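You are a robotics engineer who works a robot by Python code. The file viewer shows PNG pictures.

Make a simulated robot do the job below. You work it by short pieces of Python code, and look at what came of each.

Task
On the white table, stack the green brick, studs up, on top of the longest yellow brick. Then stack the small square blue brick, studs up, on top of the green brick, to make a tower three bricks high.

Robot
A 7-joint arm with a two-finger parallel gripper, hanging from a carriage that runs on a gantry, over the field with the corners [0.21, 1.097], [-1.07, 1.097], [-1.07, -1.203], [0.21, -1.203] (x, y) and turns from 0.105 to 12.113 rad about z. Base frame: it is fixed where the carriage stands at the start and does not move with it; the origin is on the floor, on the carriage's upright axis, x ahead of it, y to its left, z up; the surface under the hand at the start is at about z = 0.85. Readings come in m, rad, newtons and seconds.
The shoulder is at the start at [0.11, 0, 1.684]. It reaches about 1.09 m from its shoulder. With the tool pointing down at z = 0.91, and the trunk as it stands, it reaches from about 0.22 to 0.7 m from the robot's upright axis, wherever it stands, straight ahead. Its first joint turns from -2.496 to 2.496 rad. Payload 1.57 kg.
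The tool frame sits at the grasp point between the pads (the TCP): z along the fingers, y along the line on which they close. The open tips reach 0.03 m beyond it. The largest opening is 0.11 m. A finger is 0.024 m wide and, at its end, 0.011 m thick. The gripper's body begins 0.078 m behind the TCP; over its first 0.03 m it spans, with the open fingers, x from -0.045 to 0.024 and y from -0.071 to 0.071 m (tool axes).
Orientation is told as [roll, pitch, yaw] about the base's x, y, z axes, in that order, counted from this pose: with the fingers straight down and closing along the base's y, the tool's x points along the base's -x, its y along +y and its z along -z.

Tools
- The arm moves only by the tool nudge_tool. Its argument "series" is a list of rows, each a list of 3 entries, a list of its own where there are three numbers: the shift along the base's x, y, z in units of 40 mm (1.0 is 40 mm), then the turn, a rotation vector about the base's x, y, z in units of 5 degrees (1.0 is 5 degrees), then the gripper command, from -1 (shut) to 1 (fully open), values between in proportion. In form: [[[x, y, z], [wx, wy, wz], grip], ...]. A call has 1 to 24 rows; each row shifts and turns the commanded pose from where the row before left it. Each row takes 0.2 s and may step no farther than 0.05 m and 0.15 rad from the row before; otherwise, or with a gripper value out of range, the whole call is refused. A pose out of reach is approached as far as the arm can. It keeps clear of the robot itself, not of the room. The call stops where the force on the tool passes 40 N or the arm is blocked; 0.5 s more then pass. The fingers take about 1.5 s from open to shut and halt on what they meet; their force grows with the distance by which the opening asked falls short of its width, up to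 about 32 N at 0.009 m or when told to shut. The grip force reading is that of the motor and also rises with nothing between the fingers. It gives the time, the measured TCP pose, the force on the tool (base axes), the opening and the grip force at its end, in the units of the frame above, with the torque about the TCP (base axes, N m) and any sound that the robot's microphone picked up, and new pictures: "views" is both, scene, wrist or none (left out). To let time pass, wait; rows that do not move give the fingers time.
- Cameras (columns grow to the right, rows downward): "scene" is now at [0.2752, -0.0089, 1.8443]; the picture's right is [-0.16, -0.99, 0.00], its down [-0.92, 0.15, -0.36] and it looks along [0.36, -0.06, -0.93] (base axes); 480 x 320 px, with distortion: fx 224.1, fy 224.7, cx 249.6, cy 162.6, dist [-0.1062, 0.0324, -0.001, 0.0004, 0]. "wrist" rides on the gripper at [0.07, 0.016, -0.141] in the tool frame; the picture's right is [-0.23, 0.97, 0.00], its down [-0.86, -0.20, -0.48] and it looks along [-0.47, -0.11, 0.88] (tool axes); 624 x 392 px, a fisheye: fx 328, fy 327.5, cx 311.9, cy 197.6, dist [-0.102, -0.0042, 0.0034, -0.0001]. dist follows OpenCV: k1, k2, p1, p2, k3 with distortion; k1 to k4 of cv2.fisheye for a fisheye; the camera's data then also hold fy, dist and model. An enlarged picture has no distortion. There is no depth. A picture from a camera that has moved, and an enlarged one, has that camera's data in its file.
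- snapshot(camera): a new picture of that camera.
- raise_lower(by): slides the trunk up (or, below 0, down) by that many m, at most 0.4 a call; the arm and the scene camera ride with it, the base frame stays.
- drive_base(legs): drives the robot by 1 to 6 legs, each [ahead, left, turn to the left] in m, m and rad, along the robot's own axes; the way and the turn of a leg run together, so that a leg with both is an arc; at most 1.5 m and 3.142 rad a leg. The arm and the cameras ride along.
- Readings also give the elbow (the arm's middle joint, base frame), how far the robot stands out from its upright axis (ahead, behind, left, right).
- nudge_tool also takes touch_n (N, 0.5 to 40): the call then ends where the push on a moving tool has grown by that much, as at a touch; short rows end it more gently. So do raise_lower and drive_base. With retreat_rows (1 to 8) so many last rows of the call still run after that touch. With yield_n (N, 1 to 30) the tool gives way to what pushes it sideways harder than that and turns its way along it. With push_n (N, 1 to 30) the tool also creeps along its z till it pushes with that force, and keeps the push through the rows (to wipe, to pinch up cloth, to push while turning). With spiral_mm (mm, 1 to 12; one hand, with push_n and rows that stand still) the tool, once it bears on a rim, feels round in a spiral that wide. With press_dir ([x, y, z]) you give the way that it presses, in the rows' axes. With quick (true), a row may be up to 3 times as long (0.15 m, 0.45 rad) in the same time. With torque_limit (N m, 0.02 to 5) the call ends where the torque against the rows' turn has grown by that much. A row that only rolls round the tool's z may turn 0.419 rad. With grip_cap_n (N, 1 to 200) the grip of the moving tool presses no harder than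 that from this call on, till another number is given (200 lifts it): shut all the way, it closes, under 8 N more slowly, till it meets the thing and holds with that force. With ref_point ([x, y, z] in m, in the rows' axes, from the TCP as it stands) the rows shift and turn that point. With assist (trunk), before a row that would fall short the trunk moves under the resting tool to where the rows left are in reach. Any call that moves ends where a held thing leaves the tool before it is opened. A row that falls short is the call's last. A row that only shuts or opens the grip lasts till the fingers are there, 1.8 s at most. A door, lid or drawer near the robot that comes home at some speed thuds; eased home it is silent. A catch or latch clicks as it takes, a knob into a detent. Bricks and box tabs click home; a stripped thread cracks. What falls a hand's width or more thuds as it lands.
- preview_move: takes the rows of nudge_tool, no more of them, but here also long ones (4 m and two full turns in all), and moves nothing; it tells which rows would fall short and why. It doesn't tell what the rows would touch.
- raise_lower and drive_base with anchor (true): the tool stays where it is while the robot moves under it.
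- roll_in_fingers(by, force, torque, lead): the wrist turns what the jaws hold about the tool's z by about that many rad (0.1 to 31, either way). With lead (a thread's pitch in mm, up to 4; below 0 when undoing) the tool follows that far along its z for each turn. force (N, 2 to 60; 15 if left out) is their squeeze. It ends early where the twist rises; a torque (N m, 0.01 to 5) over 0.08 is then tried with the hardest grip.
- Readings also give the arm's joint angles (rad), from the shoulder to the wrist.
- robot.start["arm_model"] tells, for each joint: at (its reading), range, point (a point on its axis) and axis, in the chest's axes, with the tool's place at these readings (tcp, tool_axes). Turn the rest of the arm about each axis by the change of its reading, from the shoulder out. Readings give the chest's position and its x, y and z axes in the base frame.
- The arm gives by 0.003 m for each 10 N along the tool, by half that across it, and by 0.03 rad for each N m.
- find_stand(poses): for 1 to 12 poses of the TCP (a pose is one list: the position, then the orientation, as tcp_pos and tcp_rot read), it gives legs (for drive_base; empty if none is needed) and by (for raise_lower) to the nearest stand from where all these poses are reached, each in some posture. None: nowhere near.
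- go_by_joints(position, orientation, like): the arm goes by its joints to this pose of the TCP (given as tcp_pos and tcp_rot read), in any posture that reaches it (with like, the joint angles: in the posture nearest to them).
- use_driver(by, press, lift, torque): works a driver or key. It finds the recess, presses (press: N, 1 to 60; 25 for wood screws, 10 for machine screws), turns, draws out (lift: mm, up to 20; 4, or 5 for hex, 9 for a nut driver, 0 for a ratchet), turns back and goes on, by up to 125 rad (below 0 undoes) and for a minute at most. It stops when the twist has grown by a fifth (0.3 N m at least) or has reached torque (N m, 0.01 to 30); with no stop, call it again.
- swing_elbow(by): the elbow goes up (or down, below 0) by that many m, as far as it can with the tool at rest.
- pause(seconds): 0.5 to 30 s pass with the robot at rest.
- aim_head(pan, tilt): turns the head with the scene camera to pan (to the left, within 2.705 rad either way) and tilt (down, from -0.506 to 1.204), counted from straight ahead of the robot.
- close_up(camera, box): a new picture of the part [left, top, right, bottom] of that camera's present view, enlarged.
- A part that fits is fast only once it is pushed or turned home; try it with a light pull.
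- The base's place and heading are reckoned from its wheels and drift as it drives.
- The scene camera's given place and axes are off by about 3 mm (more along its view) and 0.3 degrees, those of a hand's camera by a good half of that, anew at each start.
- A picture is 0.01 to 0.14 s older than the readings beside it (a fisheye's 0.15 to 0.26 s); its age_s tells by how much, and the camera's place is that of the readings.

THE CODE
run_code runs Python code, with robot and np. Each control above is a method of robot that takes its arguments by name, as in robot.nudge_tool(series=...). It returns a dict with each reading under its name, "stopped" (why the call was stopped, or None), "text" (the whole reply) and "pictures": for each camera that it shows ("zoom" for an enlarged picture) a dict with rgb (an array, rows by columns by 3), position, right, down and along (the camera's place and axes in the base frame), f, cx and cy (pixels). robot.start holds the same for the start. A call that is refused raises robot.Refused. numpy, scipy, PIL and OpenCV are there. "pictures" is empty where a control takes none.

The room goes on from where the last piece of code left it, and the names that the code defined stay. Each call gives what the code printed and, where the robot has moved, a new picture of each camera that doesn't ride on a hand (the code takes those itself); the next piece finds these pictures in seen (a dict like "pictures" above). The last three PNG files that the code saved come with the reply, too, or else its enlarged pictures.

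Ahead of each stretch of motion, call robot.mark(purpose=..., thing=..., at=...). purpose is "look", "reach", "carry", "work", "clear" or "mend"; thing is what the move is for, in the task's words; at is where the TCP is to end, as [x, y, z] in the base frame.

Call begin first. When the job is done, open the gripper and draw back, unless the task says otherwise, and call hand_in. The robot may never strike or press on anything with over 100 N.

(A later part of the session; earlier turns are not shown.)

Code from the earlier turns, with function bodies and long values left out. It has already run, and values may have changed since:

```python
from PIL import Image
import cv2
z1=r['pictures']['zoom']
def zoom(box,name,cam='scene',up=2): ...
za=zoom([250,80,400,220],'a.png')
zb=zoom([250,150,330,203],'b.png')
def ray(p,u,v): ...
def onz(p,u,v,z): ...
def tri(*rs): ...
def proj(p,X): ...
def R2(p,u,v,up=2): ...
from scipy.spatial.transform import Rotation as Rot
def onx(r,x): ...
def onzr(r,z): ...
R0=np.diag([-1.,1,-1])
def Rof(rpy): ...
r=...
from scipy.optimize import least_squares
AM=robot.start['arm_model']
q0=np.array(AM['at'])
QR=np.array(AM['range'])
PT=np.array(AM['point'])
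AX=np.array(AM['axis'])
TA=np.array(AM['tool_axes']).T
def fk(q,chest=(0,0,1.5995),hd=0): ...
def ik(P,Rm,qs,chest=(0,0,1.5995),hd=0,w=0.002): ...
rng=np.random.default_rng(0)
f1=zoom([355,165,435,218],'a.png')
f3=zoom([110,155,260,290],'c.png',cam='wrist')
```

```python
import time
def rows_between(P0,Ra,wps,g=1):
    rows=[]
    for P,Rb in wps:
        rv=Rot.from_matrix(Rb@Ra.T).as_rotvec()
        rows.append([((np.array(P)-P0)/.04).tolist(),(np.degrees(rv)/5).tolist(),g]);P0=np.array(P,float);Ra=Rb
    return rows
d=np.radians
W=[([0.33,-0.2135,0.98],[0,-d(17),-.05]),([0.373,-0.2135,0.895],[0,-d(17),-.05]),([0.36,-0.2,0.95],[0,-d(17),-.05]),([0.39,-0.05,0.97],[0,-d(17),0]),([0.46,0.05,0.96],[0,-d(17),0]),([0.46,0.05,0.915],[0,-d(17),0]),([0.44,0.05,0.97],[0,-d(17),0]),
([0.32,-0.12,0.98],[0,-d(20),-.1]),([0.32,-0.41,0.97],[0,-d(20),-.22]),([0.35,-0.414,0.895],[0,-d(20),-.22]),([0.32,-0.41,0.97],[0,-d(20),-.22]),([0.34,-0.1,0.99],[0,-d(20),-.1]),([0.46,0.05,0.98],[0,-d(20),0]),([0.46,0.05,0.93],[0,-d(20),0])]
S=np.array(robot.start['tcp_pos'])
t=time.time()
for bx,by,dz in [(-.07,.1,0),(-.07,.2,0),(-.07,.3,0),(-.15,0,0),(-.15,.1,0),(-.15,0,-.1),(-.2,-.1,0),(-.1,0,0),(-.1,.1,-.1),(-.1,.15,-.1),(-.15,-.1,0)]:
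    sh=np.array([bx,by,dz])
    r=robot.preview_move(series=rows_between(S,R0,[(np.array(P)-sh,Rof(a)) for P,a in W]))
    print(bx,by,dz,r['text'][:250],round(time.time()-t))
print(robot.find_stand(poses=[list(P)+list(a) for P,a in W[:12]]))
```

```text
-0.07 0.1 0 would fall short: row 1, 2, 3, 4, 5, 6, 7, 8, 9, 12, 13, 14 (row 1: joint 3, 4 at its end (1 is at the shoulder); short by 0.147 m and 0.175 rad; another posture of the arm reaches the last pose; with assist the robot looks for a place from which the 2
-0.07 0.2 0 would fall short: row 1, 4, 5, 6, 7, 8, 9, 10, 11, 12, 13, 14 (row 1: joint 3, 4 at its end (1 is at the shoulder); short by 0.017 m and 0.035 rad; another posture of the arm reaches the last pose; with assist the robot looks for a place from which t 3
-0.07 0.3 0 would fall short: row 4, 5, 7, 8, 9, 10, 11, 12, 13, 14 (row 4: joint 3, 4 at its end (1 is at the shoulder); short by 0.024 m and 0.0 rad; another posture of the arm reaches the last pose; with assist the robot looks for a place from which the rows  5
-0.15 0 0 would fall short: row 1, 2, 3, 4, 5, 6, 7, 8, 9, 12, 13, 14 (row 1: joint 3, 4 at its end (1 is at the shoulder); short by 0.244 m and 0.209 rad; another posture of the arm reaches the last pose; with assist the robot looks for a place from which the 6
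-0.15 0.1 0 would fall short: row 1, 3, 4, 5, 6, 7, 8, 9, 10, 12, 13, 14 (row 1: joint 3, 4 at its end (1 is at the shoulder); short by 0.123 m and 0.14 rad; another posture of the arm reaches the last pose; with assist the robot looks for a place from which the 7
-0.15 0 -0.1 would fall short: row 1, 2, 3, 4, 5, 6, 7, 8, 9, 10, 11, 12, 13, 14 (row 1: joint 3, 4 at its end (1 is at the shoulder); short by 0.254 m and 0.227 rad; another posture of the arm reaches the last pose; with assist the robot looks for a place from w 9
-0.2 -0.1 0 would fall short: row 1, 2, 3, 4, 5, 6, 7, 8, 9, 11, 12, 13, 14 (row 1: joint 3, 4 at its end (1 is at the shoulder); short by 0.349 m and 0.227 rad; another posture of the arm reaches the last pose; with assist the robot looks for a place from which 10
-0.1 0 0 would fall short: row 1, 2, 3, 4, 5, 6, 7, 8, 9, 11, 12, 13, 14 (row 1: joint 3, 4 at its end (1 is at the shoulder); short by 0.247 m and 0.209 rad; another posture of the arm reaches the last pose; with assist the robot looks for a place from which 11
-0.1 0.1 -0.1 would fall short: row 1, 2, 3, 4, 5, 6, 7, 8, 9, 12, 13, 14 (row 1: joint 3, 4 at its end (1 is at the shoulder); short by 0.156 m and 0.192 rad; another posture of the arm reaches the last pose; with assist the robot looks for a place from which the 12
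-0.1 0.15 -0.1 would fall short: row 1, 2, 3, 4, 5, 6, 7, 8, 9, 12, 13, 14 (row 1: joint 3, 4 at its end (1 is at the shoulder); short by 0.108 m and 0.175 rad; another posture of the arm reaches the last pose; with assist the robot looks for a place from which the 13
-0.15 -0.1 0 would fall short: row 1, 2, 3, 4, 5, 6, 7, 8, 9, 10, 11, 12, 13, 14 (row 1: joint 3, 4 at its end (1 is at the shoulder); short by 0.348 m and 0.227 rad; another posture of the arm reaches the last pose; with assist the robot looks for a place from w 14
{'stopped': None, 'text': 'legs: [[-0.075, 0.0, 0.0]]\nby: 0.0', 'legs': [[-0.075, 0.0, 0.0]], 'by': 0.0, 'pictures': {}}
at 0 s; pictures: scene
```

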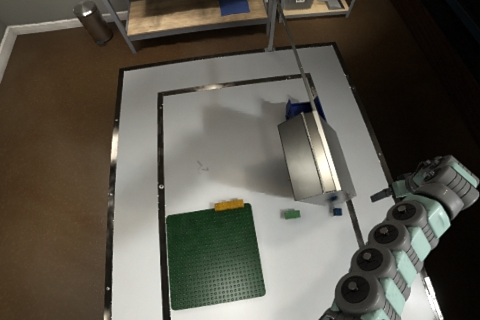

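```python
for bx,by,dz in [(-.24,-.05,0),(-.24,0,0),(-.2,0,0),(-.2,-.05,0),(-.28,-.05,0),(-.28,0,-.05),(-.32,0,-.1),(-.2,0,.05),(-.35,0,-.15)]:
    sh=np.array([bx,by,dz])
    G=np.array(W[0][0])-sh
    a0=np.arctan2(S[1],S[0]-.11);a1=np.arctan2(G[1],G[0]-.11);r0=np.hypot(S[1],S[0]-.11);r1=np.hypot(G[1],G[0]-.11)
    pre=[]
    for s in (.33,.66):
        a=a0+(a1-a0)*s;rr=r0+(r1-r0)*s
        pre.append((np.array([.11+rr*np.cos(a),rr*np.sin(a),S[2]+(G[2]-S[2])*s]),Rof([0,-d(17)*s,0])))
    r=robot.preview_move(series=rows_between(S,R0,pre+[(np.array(P)-sh,Rof(a)) for P,a in W]))
    print(bx,by,dz,r['text'][:250])
```

```text
-0.24 -0.05 0 would fall short: row 2, 3, 4, 5, 6, 7, 8, 9, 10, 11, 12, 14, 15, 16 (row 2: joint 3, 4 at its end (1 is at the shoulder); short by 0.019 m and 0.017 rad; another posture of the arm reaches the last pose; with assist the robot looks for a place from 
-0.24 0 0 would fall short: row 3, 6, 7, 8, 9, 10, 11, 14, 15, 16 (row 3: joint 3, 4 at its end (1 is at the shoulder); short by 0.105 m and 0.087 rad; another posture of the arm reaches the last pose; with assist the robot looks for a place from which the row
-0.2 0 0 would fall short: row 2, 3, 4, 5, 6, 7, 10, 11, 12, 13, 14, 15 (row 2: joint 3, 4 at its end (1 is at the shoulder); short by 0.041 m and 0.035 rad; another posture of the arm reaches the last pose; with assist the robot looks for a place from which 
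-0.2 -0.05 0 would fall short: row 2, 3, 4, 5, 6, 7, 8, 9, 10, 11, 14, 15, 16 (row 2: joint 3, 4 at its end (1 is at the shoulder); short by 0.082 m and 0.052 rad; another posture of the arm reaches the last pose; with assist the robot looks for a place from whic
-0.28 -0.05 0 would fall short: row 3, 7, 8, 9, 10, 11, 14, 15, 16 (row 3: joint 3, 4 at its end (1 is at the shoulder); short by 0.086 m and 0.052 rad; another posture of the arm reaches the last pose; with assist the robot looks for a place from which the rows a
-0.28 0 -0.05 would fall short: row 3, 6, 7, 8, 9, 10, 11, 14, 15, 16 (row 3: joint 3, 4 at its end (1 is at the shoulder); short by 0.093 m and 0.07 rad; another posture of the arm reaches the last pose; with assist the robot looks for a place from which the rows
-0.32 0 -0.1 would fall short: row 3, 7, 8, 9, 10, 11, 14, 15, 16 (row 3: joint 3, 4 at its end (1 is at the shoulder); short by 0.073 m and 0.07 rad; another posture of the arm reaches the last pose; with assist the robot looks for a place from which the rows ar
-0.2 0 0.05 would fall short: row 3, 6, 8, 10, 11, 14, 15, 16 (row 3: joint 3, 4 at its end (1 is at the shoulder); short by 0.104 m and 0.087 rad; another posture of the arm reaches the last pose; with assist the robot looks for a place from which the rows are 
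-0.35 0 -0.15 would fall short: row 3, 7, 8, 9, 10, 11, 14, 15, 16 (row 3: joint 3, 4 at its end (1 is at the shoulder); short by 0.03 m and 0.017 rad; another posture of the arm reaches the last pose; with assist the robot looks for a place from which the rows ar
at 0 s; pictures: scene
```

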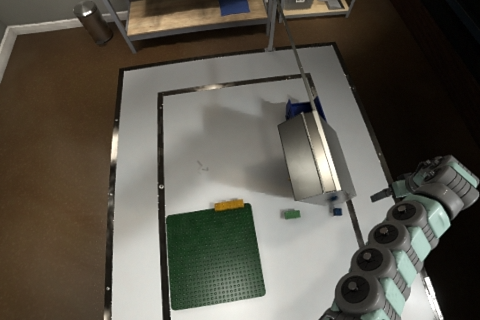

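```python
G_=np.linalg.norm(AX,axis=1)
def rod(v):
    t=np.linalg.norm(v)
    if t<1e-12:return np.eye(3)
    k=v/t;K=np.array([[0,-k[2],k[1]],[k[2],0,-k[0]],[-k[1],k[0],0]])
    return np.eye(3)+np.sin(t)*K+(1-np.cos(t))*K@K
def fkj(q,chest):
    R=np.eye(3);t=np.array(chest,float);pts=[];ax=[]
    for i in range(7):
        pts.append(R@PT[i]+t);ax.append(R@AX[i])
        Ri=rod(AX[i]*(q[i]-q0[i]));t=t+R@(PT[i]-Ri@PT[i]);R=R@Ri
    p=R@np.array(AM['tcp'])+t;pts=np.array(pts);ax=np.array(ax)
    return p,R@TA,pts,np.vstack([np.cross(ax,p-pts).T,.3*ax.T])
QM=QR.mean(1);QH=(QR[:,1]-QR[:,0])/2
def track(q,P,Rm,chest,it=8,ns=0.0):
    q=q.copy()
    for k in range(it):
        p,R,pts,J=fkj(q,chest);E=Rm@R.T
        e=np.r_[P-p,.3*cv2.Rodrigues(E)[0].ravel()]
        Jw=J/G_;Ji=Jw.T@np.linalg.inv(Jw@Jw.T+1e-4*np.eye(6))
        u=(q-QM)/QH
        dq=Ji@e-(ns*(np.eye(7)-Ji@Jw)@(u**3/QH/G_) if k<it-3 else 0)
        dq*=min(1,.5/ (np.abs(dq).max()+1e-9))
        q=np.clip(q+dq/G_,QR[:,0],QR[:,1])
    return q,np.linalg.norm(e),np.linalg.svd(Jw,compute_uv=False)[-1],pts
path=[]
for (Pa,a),(Pb,b) in zip(W[:-1],W[1:]):
    n=max(1,int(np.linalg.norm(np.subtract(Pb,Pa))/.05))
    for k in range(1,n+1): path.append((np.array(Pa)+np.subtract(Pb,Pa)*k/n,Rof(np.array(a)+np.subtract(b,a)*k/n)))
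t=time.time();res=[]
for bx,by in [(-.075,0),(-.15,0),(-.2,0),(-.075,.15),(-.15,.15),(-.15,-.15),(-.22,-.15),(-.075,.08),(-.15,.08)]:
    ch=(bx,by,1.5995);out=[]
    for k in range(20):
        q,e,s,_=track(q0+rng.normal(size=7)*QH*.4,np.array(W[0][0]),Rof(W[0][1]),ch,60,.5)
        if e>.002 or any(np.abs(q-o[3]).max()<.2 for o in out): continue
        qs=q;m=9;sm=9;em=0
        for P,Rm in path:
            q,e,s,_=track(q,P,Rm,ch,5,.1);m=min(m,((QH-np.abs(q-QM))*G_).min());sm=min(sm,s);em=max(e,em)
        out.append((m,sm,em,qs))
    for o in sorted(out,key=lambda o:-o[0])[:4]: print(bx,by,np.round(o[:3],3),o[3].round(2),'dist',np.abs((o[3]-q0)*G_).sum().round(1))
print(time.time()-t)
```

```text
-0.075 0 [0.314 0.042 0.032] [-0.06  0.11  0.26  0.25  0.56 -0.37 -0.19] dist 10.6
-0.075 0 [0.309 0.049 0.   ] [-0.79 -0.12  0.46  0.28  0.93 -0.24  0.53] dist 8.2
-0.075 0 [0.292 0.04  0.   ] [-0.49 -0.    0.4   0.27  0.81 -0.31  0.18] dist 9.4
-0.075 0 [0.    0.042 0.168] [-2.38 -0.4  -0.14  0.54  2.76  0.38 -0.78] dist 12.0
-0.15 0 [0.288 0.037 0.   ] [-1.07 -0.15  0.49  0.23  1.16 -0.2   0.57] dist 7.7
-0.15 0 [0.264 0.032 0.   ] [-0.91 -0.07  0.48  0.22  1.09 -0.25  0.37] dist 8.3
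-0.15 0 [0.    0.001 0.181] [ 0.18  0.51  0.29 -0.25 -2.54  0.13  1.89] dist 8.4
-0.2 0 [0.    0.004 0.149] [-0.04  0.5   0.33 -0.17 -2.76  0.2   2.28] dist 7.7
-0.2 0 [0.    0.016 0.043] [-1.14 -0.11  0.49  0.18  1.3  -0.21  0.39] dist 7.9
-0.075 0.15 [0.031 0.005 0.167] [ 0.52  0.49  0.29 -0.15 -2.69  0.26  1.81] dist 8.1
-0.075 0.15 [0.    0.016 1.261] [-1.63 -0.41  0.2   0.24  0.66  0.07  1.41] dist 6.0
-0.075 0.15 [0.    0.004 0.158] [ 1.1   0.48 -0.18 -0.28  0.95 -0.06 -1.62] dist 13.7
-0.075 0.15 [0.    0.016 1.261] [-1.62 -0.41  0.24  0.22  0.45  0.08  1.68] dist 5.4
-0.15 0.15 [0.    0.009 0.115] [-1.8  -0.41  0.24  0.17  0.17  0.14  2.14] dist 4.5
-0.15 0.15 [0.    0.016 0.299] [-1.03 -0.16  0.48  0.14  1.79 -0.18 -0.18] dist 8.6
-0.15 0.15 [0.    0.007 0.19 ] [ 0.22  0.44  0.35 -0.04 -2.7   0.35  2.12] dist 7.3
-0.15 -0.15 [0.    0.005 1.433] [-0.57  0.11  0.27  0.24  0.4  -0.37  0.36] dist 9.4
-0.15 -0.15 [0.    0.007 1.419] [-0.91  0.03  0.38  0.25  0.62 -0.34  0.65] dist 8.5
-0.22 -0.15 [0.348 0.011 0.087] [ 0.21  0.24 -0.06  0.14 -0.07 -0.33 -0.07] dist 10.6
-0.22 -0.15 [0.    0.012 1.434] [-0.26  0.22  0.14  0.16  0.21 -0.34  0.08] dist 9.9
-0.22 -0.15 [0.    0.01  1.402] [-0.97  0.09  0.41  0.17  0.71 -0.32  0.44] dist 8.4
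-0.075 0.08 [0.    0.016 0.121] [ 0.59  0.51  0.23 -0.25 -2.51  0.15  1.59] dist 9.1
-0.075 0.08 [0.    0.023 0.047] [-0.91 -0.21  0.48  0.25  1.26 -0.15  0.4 ] dist 7.9
-0.075 0.08 [0.    0.013 0.12 ] [ 0.28  0.19  0.36  0.35 -2.38  0.58  2.82] dist 7.9
-0.075 0.08 [0.    0.023 0.046] [-1.08 -0.28  0.45  0.27  1.2  -0.1   0.65] dist 7.2
-0.15 0.08 [0.    0.009 0.131] [-0.07  0.22  0.45  0.27 -2.35  0.53  2.87] dist 7.2
-0.15 0.08 [0.    0.007 0.133] [ 0.24  0.49  0.3  -0.16 -2.72  0.23  2.04] dist 7.7
-0.15 0.08 [0.    0.03  0.211] [-1.31 -0.29  0.43  0.24  1.45 -0.08  0.59] dist 7.1
-0.15 0.08 [0.    0.035 0.079] [-1.44 -0.34  0.63  0.33 -2.08  0.15 -1.6 ] dist 8.8
2.397249698638916
at 0 s; pictures: none, as the robot has not moved
```

```python
from matplotlib.path import Path as _P
```

```text
Traceback (most recent call last):
  File "code12", line 2, in <module>
    from matplotlib.path import Path as _P
ModuleNotFoundError: No module named 'matplotlib'
at 0 s; pictures: none, as the robot has not moved
```

```python
POLY=np.array([[-.368,.856],[-.364,.885],[-.173,1.1355],[-.258,1.19],[-.305,1.2],[-.451,1.01],[-.451,.856]],np.float32)
def dbox(p):
    dyz=max(0,-cv2.pointPolygonTest(POLY*1000,(float(p[1]*1000),float(p[2]*1000)),True)/1000)
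    return np.hypot(dyz,max(0,.392-p[0]))
HP=np.array([[sx*.012,sy*.066,.03] for sx in(1,-1) for sy in(1,-1)]+[[x,sy*.071,z] for x in(-.045,.024) for sy in(1,-1) for z in(-.078,-.108)]+[[.09,.016,-.141],[-.06,0,-.13]])
def clear(q,ch):
    p,R,pts,_=fkj(q,ch)
    return min(dbox(p+R@h) for h in HP),min(dbox(x)-.07 for x in pts[3:]),p,pts
for bx in (-.08,-.1,-.12):
  ch=(bx,0,1.5995)
  for like in ([-.79,-.12,.46,.28,.93,-.24,.53],[-.5,0,.4,.27,.81,-.31,.18]):
    qg,e,s,_=track(np.array(like),np.array([.335,-.2135,.985]),Rof([0,-d(17),-.05]),ch,30)
    print(bx,qg,e)
    for s in np.linspace(0,1,9):
        c1,c2,p,pts=clear(q0+(qg-q0)*s,ch);print('   ',round(c1,3),round(c2,3),p,pts[5])
```

```text
-0.08 [-0.8086 -0.114   0.4674  0.2762  0.961  -0.2406  0.5287] 3.521787733787174e-16
    0.105 0.174 [ 0.2846 -0.5455  1.0742] [ 0.2846 -0.5456  1.3072]
    0.051 0.111 [ 0.3357 -0.4982  1.0178] [ 0.2802 -0.5121  1.2437]
    0.002 0.055 [ 0.3849 -0.444   0.9901] [ 0.2761 -0.4667  1.1949]
    0.0 0.017 [ 0.4233 -0.3978  0.9857] [ 0.2733 -0.4148  1.1632]
    0.0 0.006 [ 0.444  -0.3652  0.9914] [ 0.2719 -0.3619  1.1485]
    0.0 0.006 [ 0.4436 -0.3409  0.9944] [ 0.2715 -0.3126  1.149 ]
    0.0 0.012 [ 0.4228 -0.3127  0.9899] [ 0.2711 -0.2701  1.1615]
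    0.0 0.022 [ 0.3853 -0.2706  0.9829] [ 0.2698 -0.2359  1.1823]
    0.038 0.038 [ 0.335  -0.2135  0.985 ] [ 0.2668 -0.21    1.2078]
-0.08 [-0.5044  0.0042  0.4078  0.2608  0.8264 -0.3125  0.1816] 5.064917260848195e-16
    0.105 0.174 [ 0.2846 -0.5455  1.0742] [ 0.2846 -0.5456  1.3072]
    0.07 0.118 [ 0.3156 -0.5028  1.0008] [ 0.2574 -0.5151  1.2261]
    0.031 0.073 [ 0.3525 -0.4543  0.961 ] [ 0.2385 -0.4668  1.1638]
    0.0 0.053 [ 0.3837 -0.4152  0.949 ] [ 0.2299 -0.4091  1.1239]
    0.004 0.047 [ 0.3996 -0.3885  0.9507] [ 0.2311 -0.3503  1.1071]
    0.0 0.042 [ 0.3973 -0.3648  0.9537] [ 0.2394 -0.2977  1.1114]
    0.0 0.038 [ 0.3814 -0.3304  0.9549] [ 0.2507 -0.2559  1.1329]
    0.022 0.036 [ 0.3594 -0.2783  0.9619] [ 0.2609 -0.2269  1.1667]
    0.038 0.038 [ 0.335  -0.2135  0.985 ] [ 0.2669 -0.21    1.2078]
-0.1 [-0.8525 -0.1084  0.4743  0.2617  1.0071 -0.239   0.5072] 5.474255194514172e-16
    0.123 0.184 [ 0.2646 -0.5455  1.0742] [ 0.2646 -0.5456  1.3072]
    0.065 0.12 [ 0.3216 -0.4967  1.0194] [ 0.264  -0.5107  1.2447]
    0.011 0.063 [ 0.3757 -0.4417  0.9941] [ 0.2635 -0.4646  1.1971]
    0.0 0.025 [ 0.4178 -0.3958  0.9921] [ 0.2639 -0.4125  1.1663]
    0.0 0.012 [ 0.4409 -0.3643  0.9993] [ 0.2651 -0.36    1.1521]
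    0.0 0.01 [ 0.4421 -0.3414  1.0021] [ 0.2667 -0.3113  1.1526]
    0.0 0.014 [ 0.4223 -0.3142  0.9957] [ 0.268  -0.2695  1.1645]
    0.0 0.024 [ 0.3853 -0.272   0.9858] [ 0.2683 -0.2358  1.184 ]
    0.038 0.038 [ 0.335  -0.2135  0.985 ] [ 0.2668 -0.21    1.2078]
-0.1 [-0.5445  0.0156  0.4147  0.244   0.8485 -0.3105  0.1643] 6.162737906427329e-16
    0.123 0.184 [ 0.2646 -0.5455  1.0742] [ 0.2646 -0.5456  1.3072]
    0.085 0.128 [ 0.3008 -0.5016  1.0017] [ 0.2409 -0.5138  1.2265]
    0.041 0.084 [ 0.3421 -0.4529  0.9634] [ 0.2254 -0.4651  1.1647]
    0.0 0.062 [ 0.3767 -0.4146  0.953 ] [ 0.2199 -0.4074  1.1252]
    0.003 0.054 [ 0.3947 -0.3891  0.9556] [ 0.2236 -0.3491  1.1086]
    0.0 0.047 [ 0.3937 -0.3665  0.9581] [ 0.2339 -0.297   1.1127]
    0.002 0.041 [ 0.3789 -0.3326  0.9579] [ 0.2469 -0.2557  1.1339]
    0.024 0.038 [ 0.358  -0.28    0.9631] [ 0.2589 -0.2268  1.1671]
    0.038 0.038 [ 0.335  -0.2135  0.985 ] [ 0.2669 -0.21    1.2078]
-0.12 [-0.8982 -0.1033  0.4808  0.2463  1.0562 -0.2371  0.4816] 2.8441001681421824e-16
    0.142 0.194 [ 0.2446 -0.5455  1.0742] [ 0.2446 -0.5456  1.3072]
    0.079 0.129 [ 0.3076 -0.4953  1.0211] [ 0.2479 -0.5094  1.2459]
    0.02 0.072 [ 0.3667 -0.4396  0.9985] [ 0.251  -0.4625  1.1995]
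    0.0 0.033 [ 0.4124 -0.3939  0.9991] [ 0.2545 -0.4104  1.1697]
    0.0 0.017 [ 0.4379 -0.3636  1.0078] [ 0.2583 -0.3582  1.1561]
    0.0 0.014 [ 0.4406 -0.3422  1.0104] [ 0.262  -0.3101  1.1565]
    0.0 0.017 [ 0.4217 -0.3161  1.0019] [ 0.2649 -0.2689  1.1677]
    0.0 0.025 [ 0.3852 -0.2737  0.9889] [ 0.2667 -0.2357  1.1859]
    0.038 0.038 [ 0.335  -0.2135  0.985 ] [ 0.2668 -0.21    1.2078]
-0.12 [-0.5863  0.027   0.422   0.2259  0.873  -0.3076  0.1424] 5.034405433428661e-16
    0.142 0.194 [ 0.2446 -0.5455  1.0742] [ 0.2446 -0.5456  1.3072]
    0.099 0.139 [ 0.2862 -0.5005  1.0027] [ 0.2245 -0.5126  1.2271]
    0.051 0.095 [ 0.3321 -0.4516  0.9663] [ 0.2125 -0.4633  1.166 ]
    0.003 0.071 [ 0.3699 -0.4142  0.9577] [ 0.2101 -0.4058  1.127 ]
    0.0 0.061 [ 0.3901 -0.3901  0.9611] [ 0.2163 -0.348   1.1105]
    0.0 0.052 [ 0.3903 -0.3687  0.9632] [ 0.2285 -0.2965  1.1145]
    0.004 0.044 [ 0.3764 -0.3354  0.9614] [ 0.2432 -0.2555  1.1352]
    0.025 0.039 [ 0.3566 -0.282   0.9645] [ 0.2569 -0.2269  1.1678]
    0.038 0.038 [ 0.335  -0.2135  0.985 ] [ 0.2669 -0.21    1.2078]
at 0 s; pictures: none, as the robot has not moved
```

```python
for bx,by in [(-.08,.22),(-.08,.25),(-.08,.28),(-.1,.25),(-.1,.22)]:
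    sh=np.array([bx,by,0])
    Ws=[([0.345,-0.2135,0.97],[0,-d(17),-.05]),([0.373,-0.2135,0.89],[0,-d(17),-.05]),([0.36,-0.2135,0.96],[0,-d(17),0]),([0.373,-0.2135,0.915],[0,-d(17),0]),([0.35,-0.2135,0.98],[0,-d(20),-.22]),([0.373,-0.2135,0.89],[0,-d(20),-.22])]
    r=robot.preview_move(series=rows_between(S,R0,[(np.array(P)-sh,Rof(a)) for P,a in Ws]))
    print(bx,by,r['text'][:200], min(clear(q0,(bx*s,by*s,1.5995))[0] for s in np.linspace(0,1,30)))
```

```text
-0.08 0.22 every row is in reach 0.02802294918766403
-0.08 0.25 every row is in reach 0.023092413979631722
-0.08 0.28 every row is in reach 0.0191358632143777
-0.1 0.25 every row is in reach 0.03178720306090656
-0.1 0.22 every row is in reach 0.03504380005387721
at 0 s; pictures: scene
```

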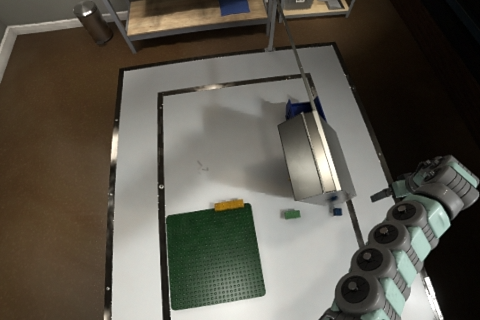

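```python
robot.mark(purpose='reach',thing='green brick',at=[0.373,-0.2135,0.895])
last=robot.drive_base(legs=[[-0.10,0.22,0]])
print(last['text'])
def wsnap(name='w.png'):
    w=robot.snapshot(camera='wrist')['pictures']['wrist']
    Image.fromarray(w['rgb']).resize((1248,784),Image.LANCZOS).save(name);return w
def zat(cam,P,half,name,up=2):
    p=robot.snapshot(camera=cam)['pictures'][cam]
    u,v=proj(p,np.array(P,float))[0];H,Wd=p['rgb'].shape[:2]
    hy=half*2/3 if cam=='scene' else half
    box=[int(max(0,u-half)),int(max(0,v-hy)),int(min(Wd,u+half)),int(min(H,v+hy))]
    return zoom(box,name,cam,up)
w1=wsnap()
s1=zat('scene',[0.5,-0.25,0.87],45,'a.png')
```

```text
clock: 1.9
tcp_pos: [0.266, -0.3265, 1.074]
tcp_rot: [0.001, -0.001, 0.005]
force: [0.7, 0.0, -1.1]
ft_torque: [-0.03, 0.02, 0.01]
grip_width: 0.11
grip_force: 0.1
joint angles: [-1.276, -0.318, 0.496, -0.129, -0.511, 0.565, 2.1]
elbow: [0.1571, -0.139, 1.372]
trunk travel left (down, up): [-0.537, 0.058]
robot x, y, heading: [-0.1024, 0.2198, 0.006]
stands out: [0.428, 0.14, 0.1, 0.617]
chest position: [-0.1001, 0.2179, 1.5984]
chest axes: [[1.0, 0.003, 0.0], [-0.003, 1.0, 0.0], [0.0, 0.0, 1.0]]
head pan, tilt: [-0.159, 1.201]
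at 2 s; pictures: scene, w.png, a.png
```

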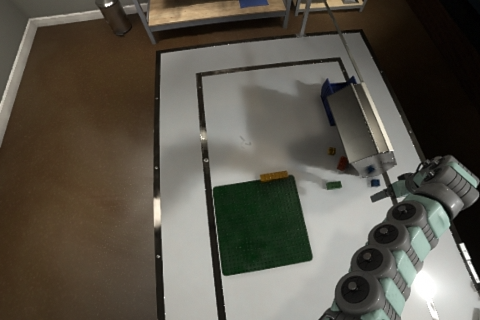

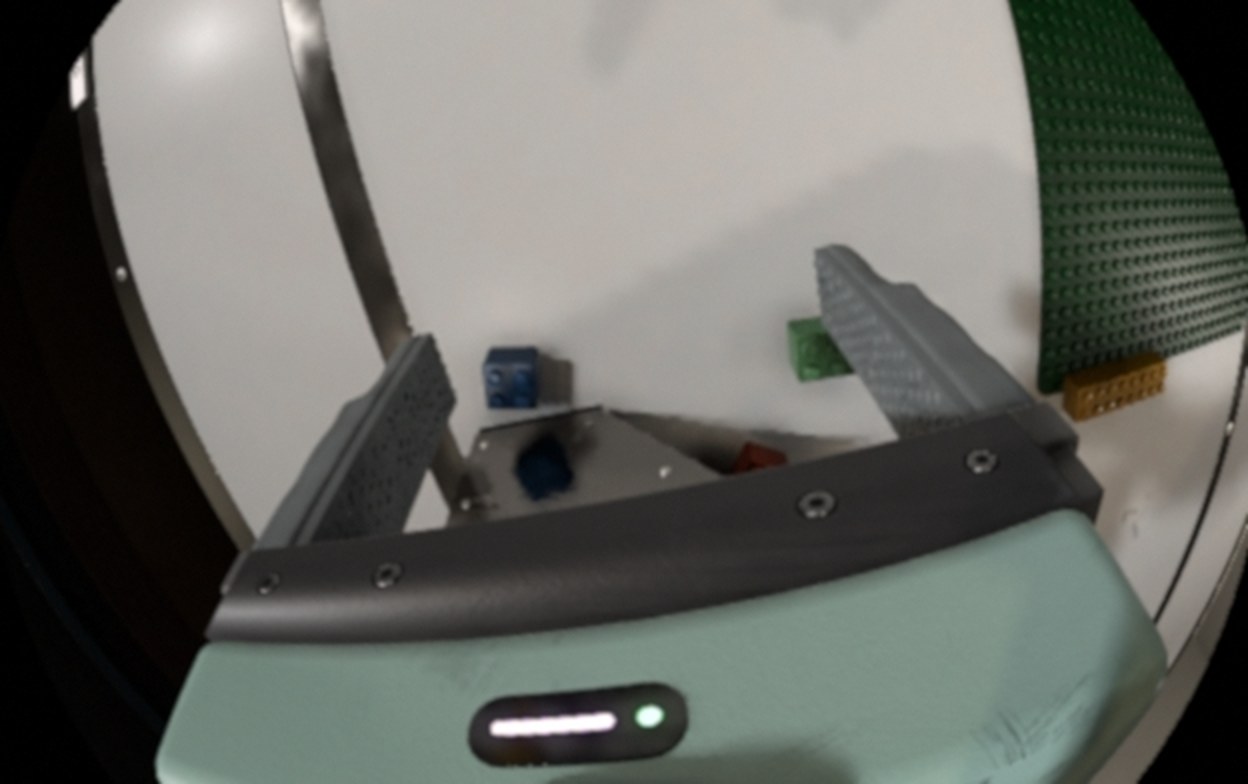

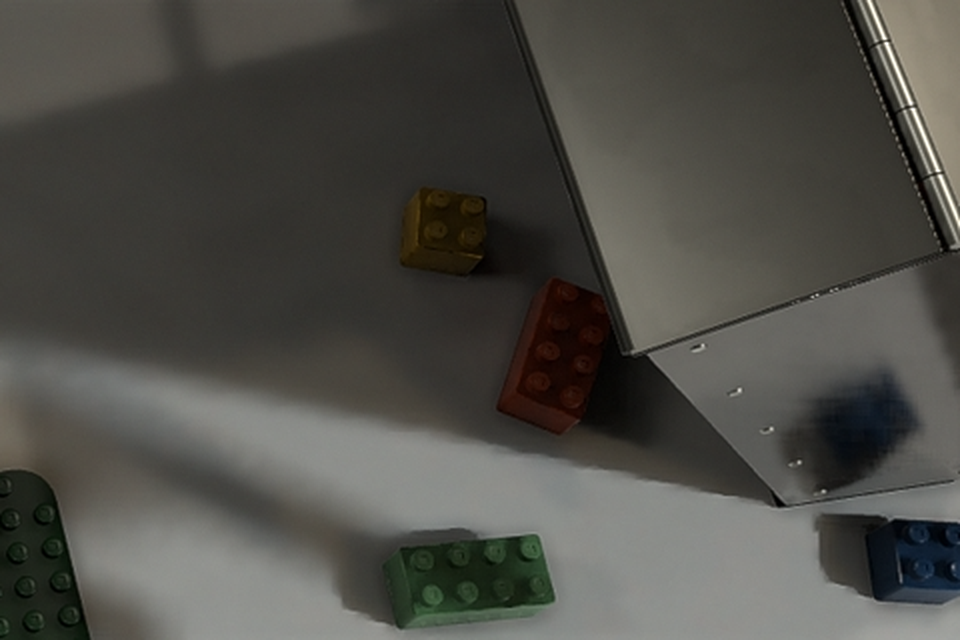

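```python
for a in [(431,595),(422,560),(538,585),(530,548)]: print(onzr(R2(s1,*a),0.88))
def cur(): return np.array(last['tcp_pos']),Rof(last['tcp_rot'])
def gv(w): return float(np.clip(w/0.055-1,-1,1))
def plan(P,rpy,g,via=None,step=0.03,g0=None,nmin=2):
    P0,Ra=cur();P=np.array(P,float);rv=Rot.from_matrix(Rof(rpy)@Ra.T).as_rotvec()
    C=(P0+P)/2 if via is None else np.array(via,float)
    L=np.linalg.norm(C-P0)+np.linalg.norm(P-C)
    n=int(min(24,max(nmin,np.ceil(1.5*L/step),np.ceil(1.5*np.linalg.norm(rv)/.13))))
    s=(1-np.cos(np.pi*np.arange(n+1)/n))/2
    pts=np.array([(1-t)**2*P0+2*t*(1-t)*C+t*t*P for t in s])
    return [[((pts[i+1]-pts[i])/.04).tolist(),(np.degrees(rv)*(s[i+1]-s[i])/5).tolist(),g if g0 is None else g0+(g-g0)*s[i+1]] for i in range(n)]
def show(r):
    print('\n'.join(l for l in r['text'].split('\n') if not l.startswith(('trunk','stands','chest','head','elbow'))))
def run(rows,check=True,**kw):
    global last
    if check:
        pv=robot.preview_move(series=rows)
        if 'every row' not in pv['text']: print(pv['text']);return None
    last=robot.nudge_tool(series=rows,**kw);show(last);return last
run(plan([0.355,-0.2135,0.95],[0,-d(17),-.05],gv(.09),via=[0.285,-0.22,1.0],g0=1))
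w2=wsnap()
g2=zat('wrist',[0.38,-0.2135,0.872],75,'a.png')
s2=zat('scene',[0.36,-0.2135,0.95],70,'b.png')
```

```text
[ 0.3753 -0.1883  0.88  ]
[ 0.3912 -0.1889  0.88  ]
[ 0.3724 -0.2358  0.88  ]
[ 0.3891 -0.2374  0.88  ]
clock: 4.5
tcp_pos: [0.3547, -0.2119, 0.9508]
tcp_rot: [0.0, -0.298, -0.055]
force: [0.3, 0.1, 0.3]
ft_torque: [0.0, 0.0, 0.0]
grip_width: 0.0919
grip_force: 0.0
joint angles: [-1.216, -0.101, 0.552, -0.19, -0.749, 0.452, 1.936]
joints allow a turn about the tool's z of: [1.047, -5.411]
robot x, y, heading: [-0.1025, 0.2203, 0.006]
at 4 s; pictures: scene, w.png, a.png, b.png
```

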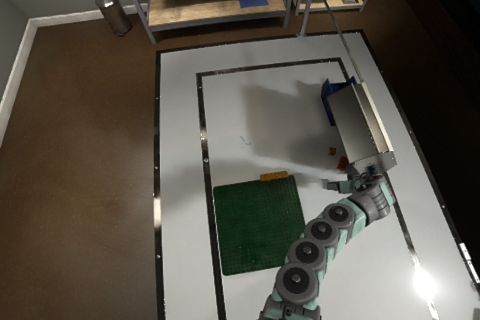

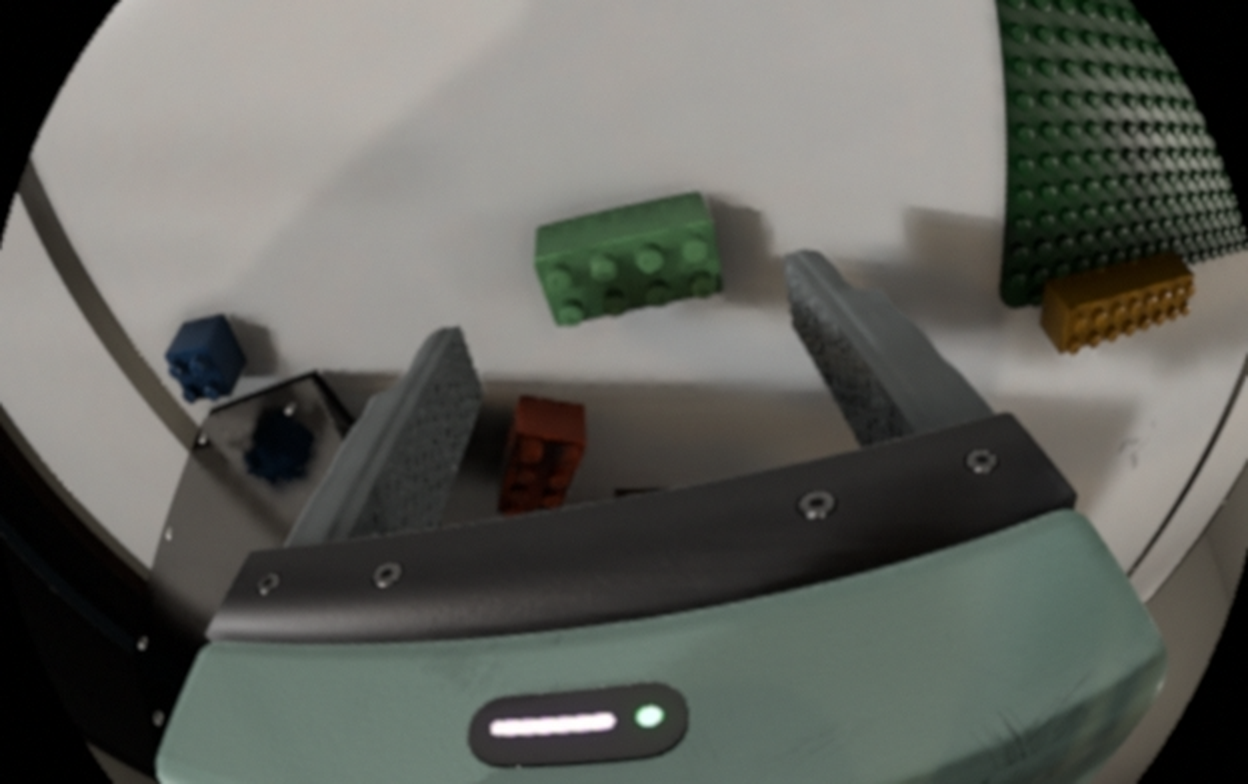

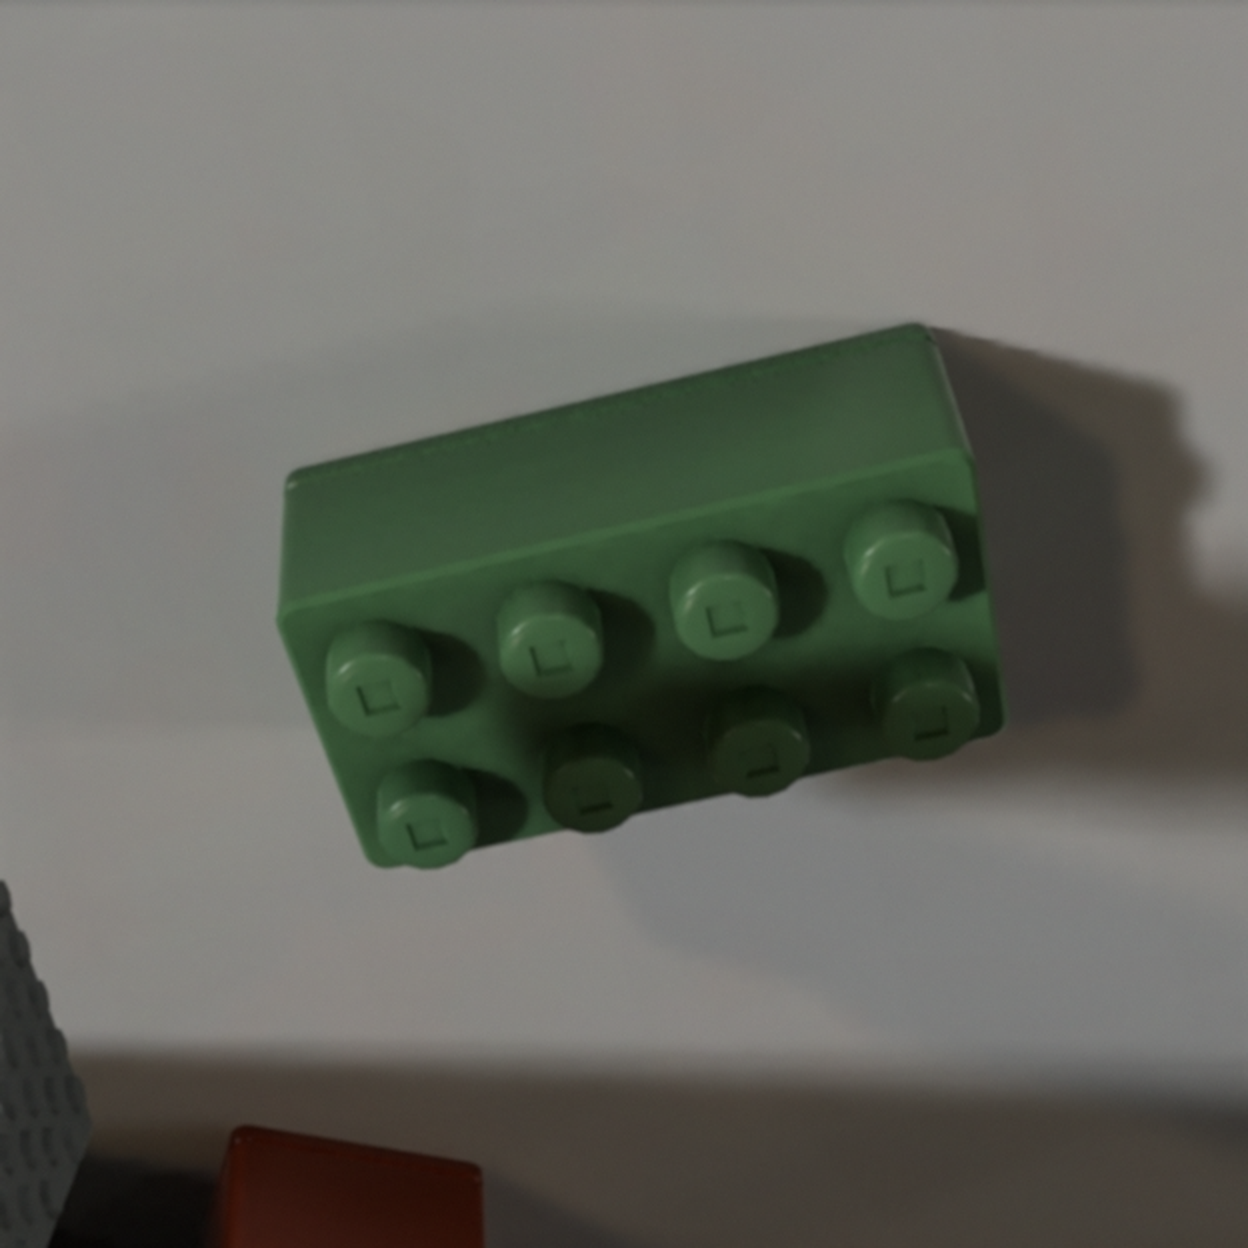

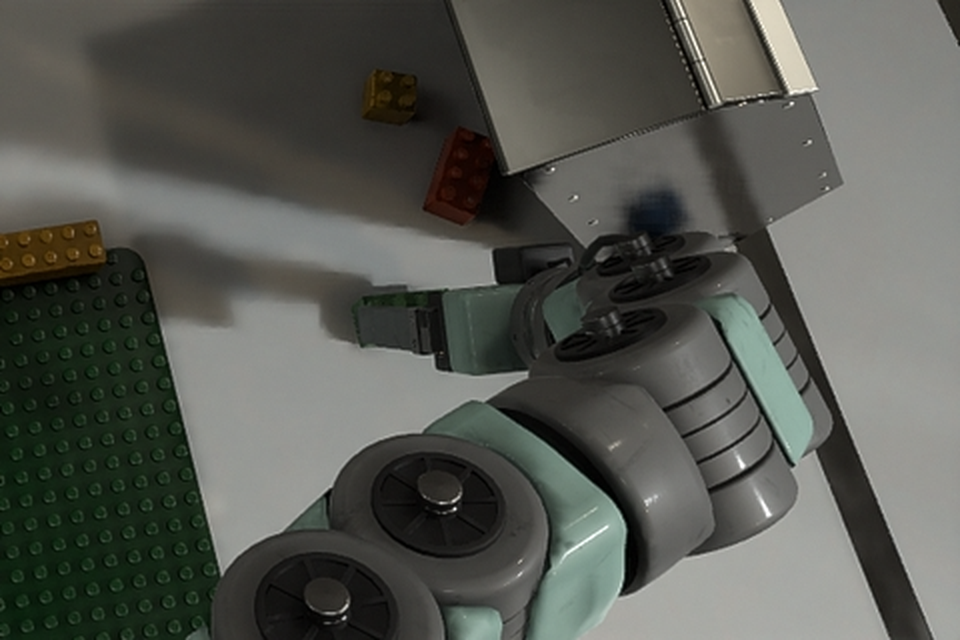

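```python
def pj2(p,X,up=2): return (proj(p,X)+.5)*up-.5
def studs(n,pitch=.016): return np.array([[(i-.5)*pitch,(j-(n-1)/2)*pitch,0] for i in range(2) for j in range(n)])
def fit(p,M,uv,x0,full=False):
    uv=np.array(uv,float)
    def T(x): return x[:3]+M@Rot.from_euler('xyz',[x[4],x[5],x[3]] if full else [0,0,x[3]]).as_matrix().T
    s=least_squares(lambda x:(pj2(p,T(x))-uv).ravel(),list(x0)+([0,0] if full else []),x_scale=.01)
    return s.x,np.sqrt(np.mean(s.fun**2))
uvg=[(378,696),(550,657),(727,618),(906,578),(426,833),(592,796),(760,760),(930,723)]
xg,e=fit(g2,studs(4),uvg,[.38,-.21,.88,0]);print(xg,e);print(fit(g2,studs(4),uvg,[.38,-.21,.88,0],True))
def overlay(p,items,name,hs=.0046,hb=.0192,up=2,gain=1.5):
    im=cv2.resize(np.clip(p['rgb']*gain,0,255).astype(np.uint8),None,fx=up,fy=up,interpolation=cv2.INTER_CUBIC)
    for P,Rm,n in items:
        a,b=.0159,n*.008-.0001
        C=np.array([[sx*a,sy*b,z] for z in(-hs,-hs-hb) for sx,sy in((1,1),(1,-1),(-1,-1),(-1,1))])
        U=pj2(p,P+C@Rm.T,up)
        for i,j in [(0,1),(1,2),(2,3),(3,0),(4,5),(5,6),(6,7),(7,4),(0,4),(1,5),(2,6),(3,7)]:
            cv2.line(im,tuple((U[i]*16).astype(int).tolist()),tuple((U[j]*16).astype(int).tolist()),(255,0,0),1,cv2.LINE_AA,4)
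        for u in pj2(p,P+studs(n)@Rm.T,up): cv2.circle(im,tuple((u*16).astype(int).tolist()),32,(255,0,0),-1,cv2.LINE_AA,4)
    Image.fromarray(im).save(name)
def Rz(a): return rod(np.array([0,0,a]))
overlay(g2,[(xg[:3],Rz(xg[3]),4)],'a.png')
P,Rm=cur()
fa=zat('wrist',P+Rm@[0,-.046,.03],45,'b.png');fb=zat('wrist',P+Rm@[0,.046,.03],45,'c.png')
for f,s in((fa,-1),(fb,1)): print(pj2(f,np.array([P+Rm@[sx*.012,s*.0919/2,.03] for sx in(1,-1)])))
```

```text
[ 0.3788 -0.211   0.8799 -0.0554] 0.4650611961994686
(array([ 0.3788, -0.211 ,  0.8799, -0.0523,  0.0057, -0.0035]), np.float64(0.3831429743746007))
[[575.7683 413.0273]
 [751.922  873.0974]]
[[546.1955 426.3761]
 [603.1351 918.2449]]
at 4 s; pictures: a.png, b.png, c.png
```

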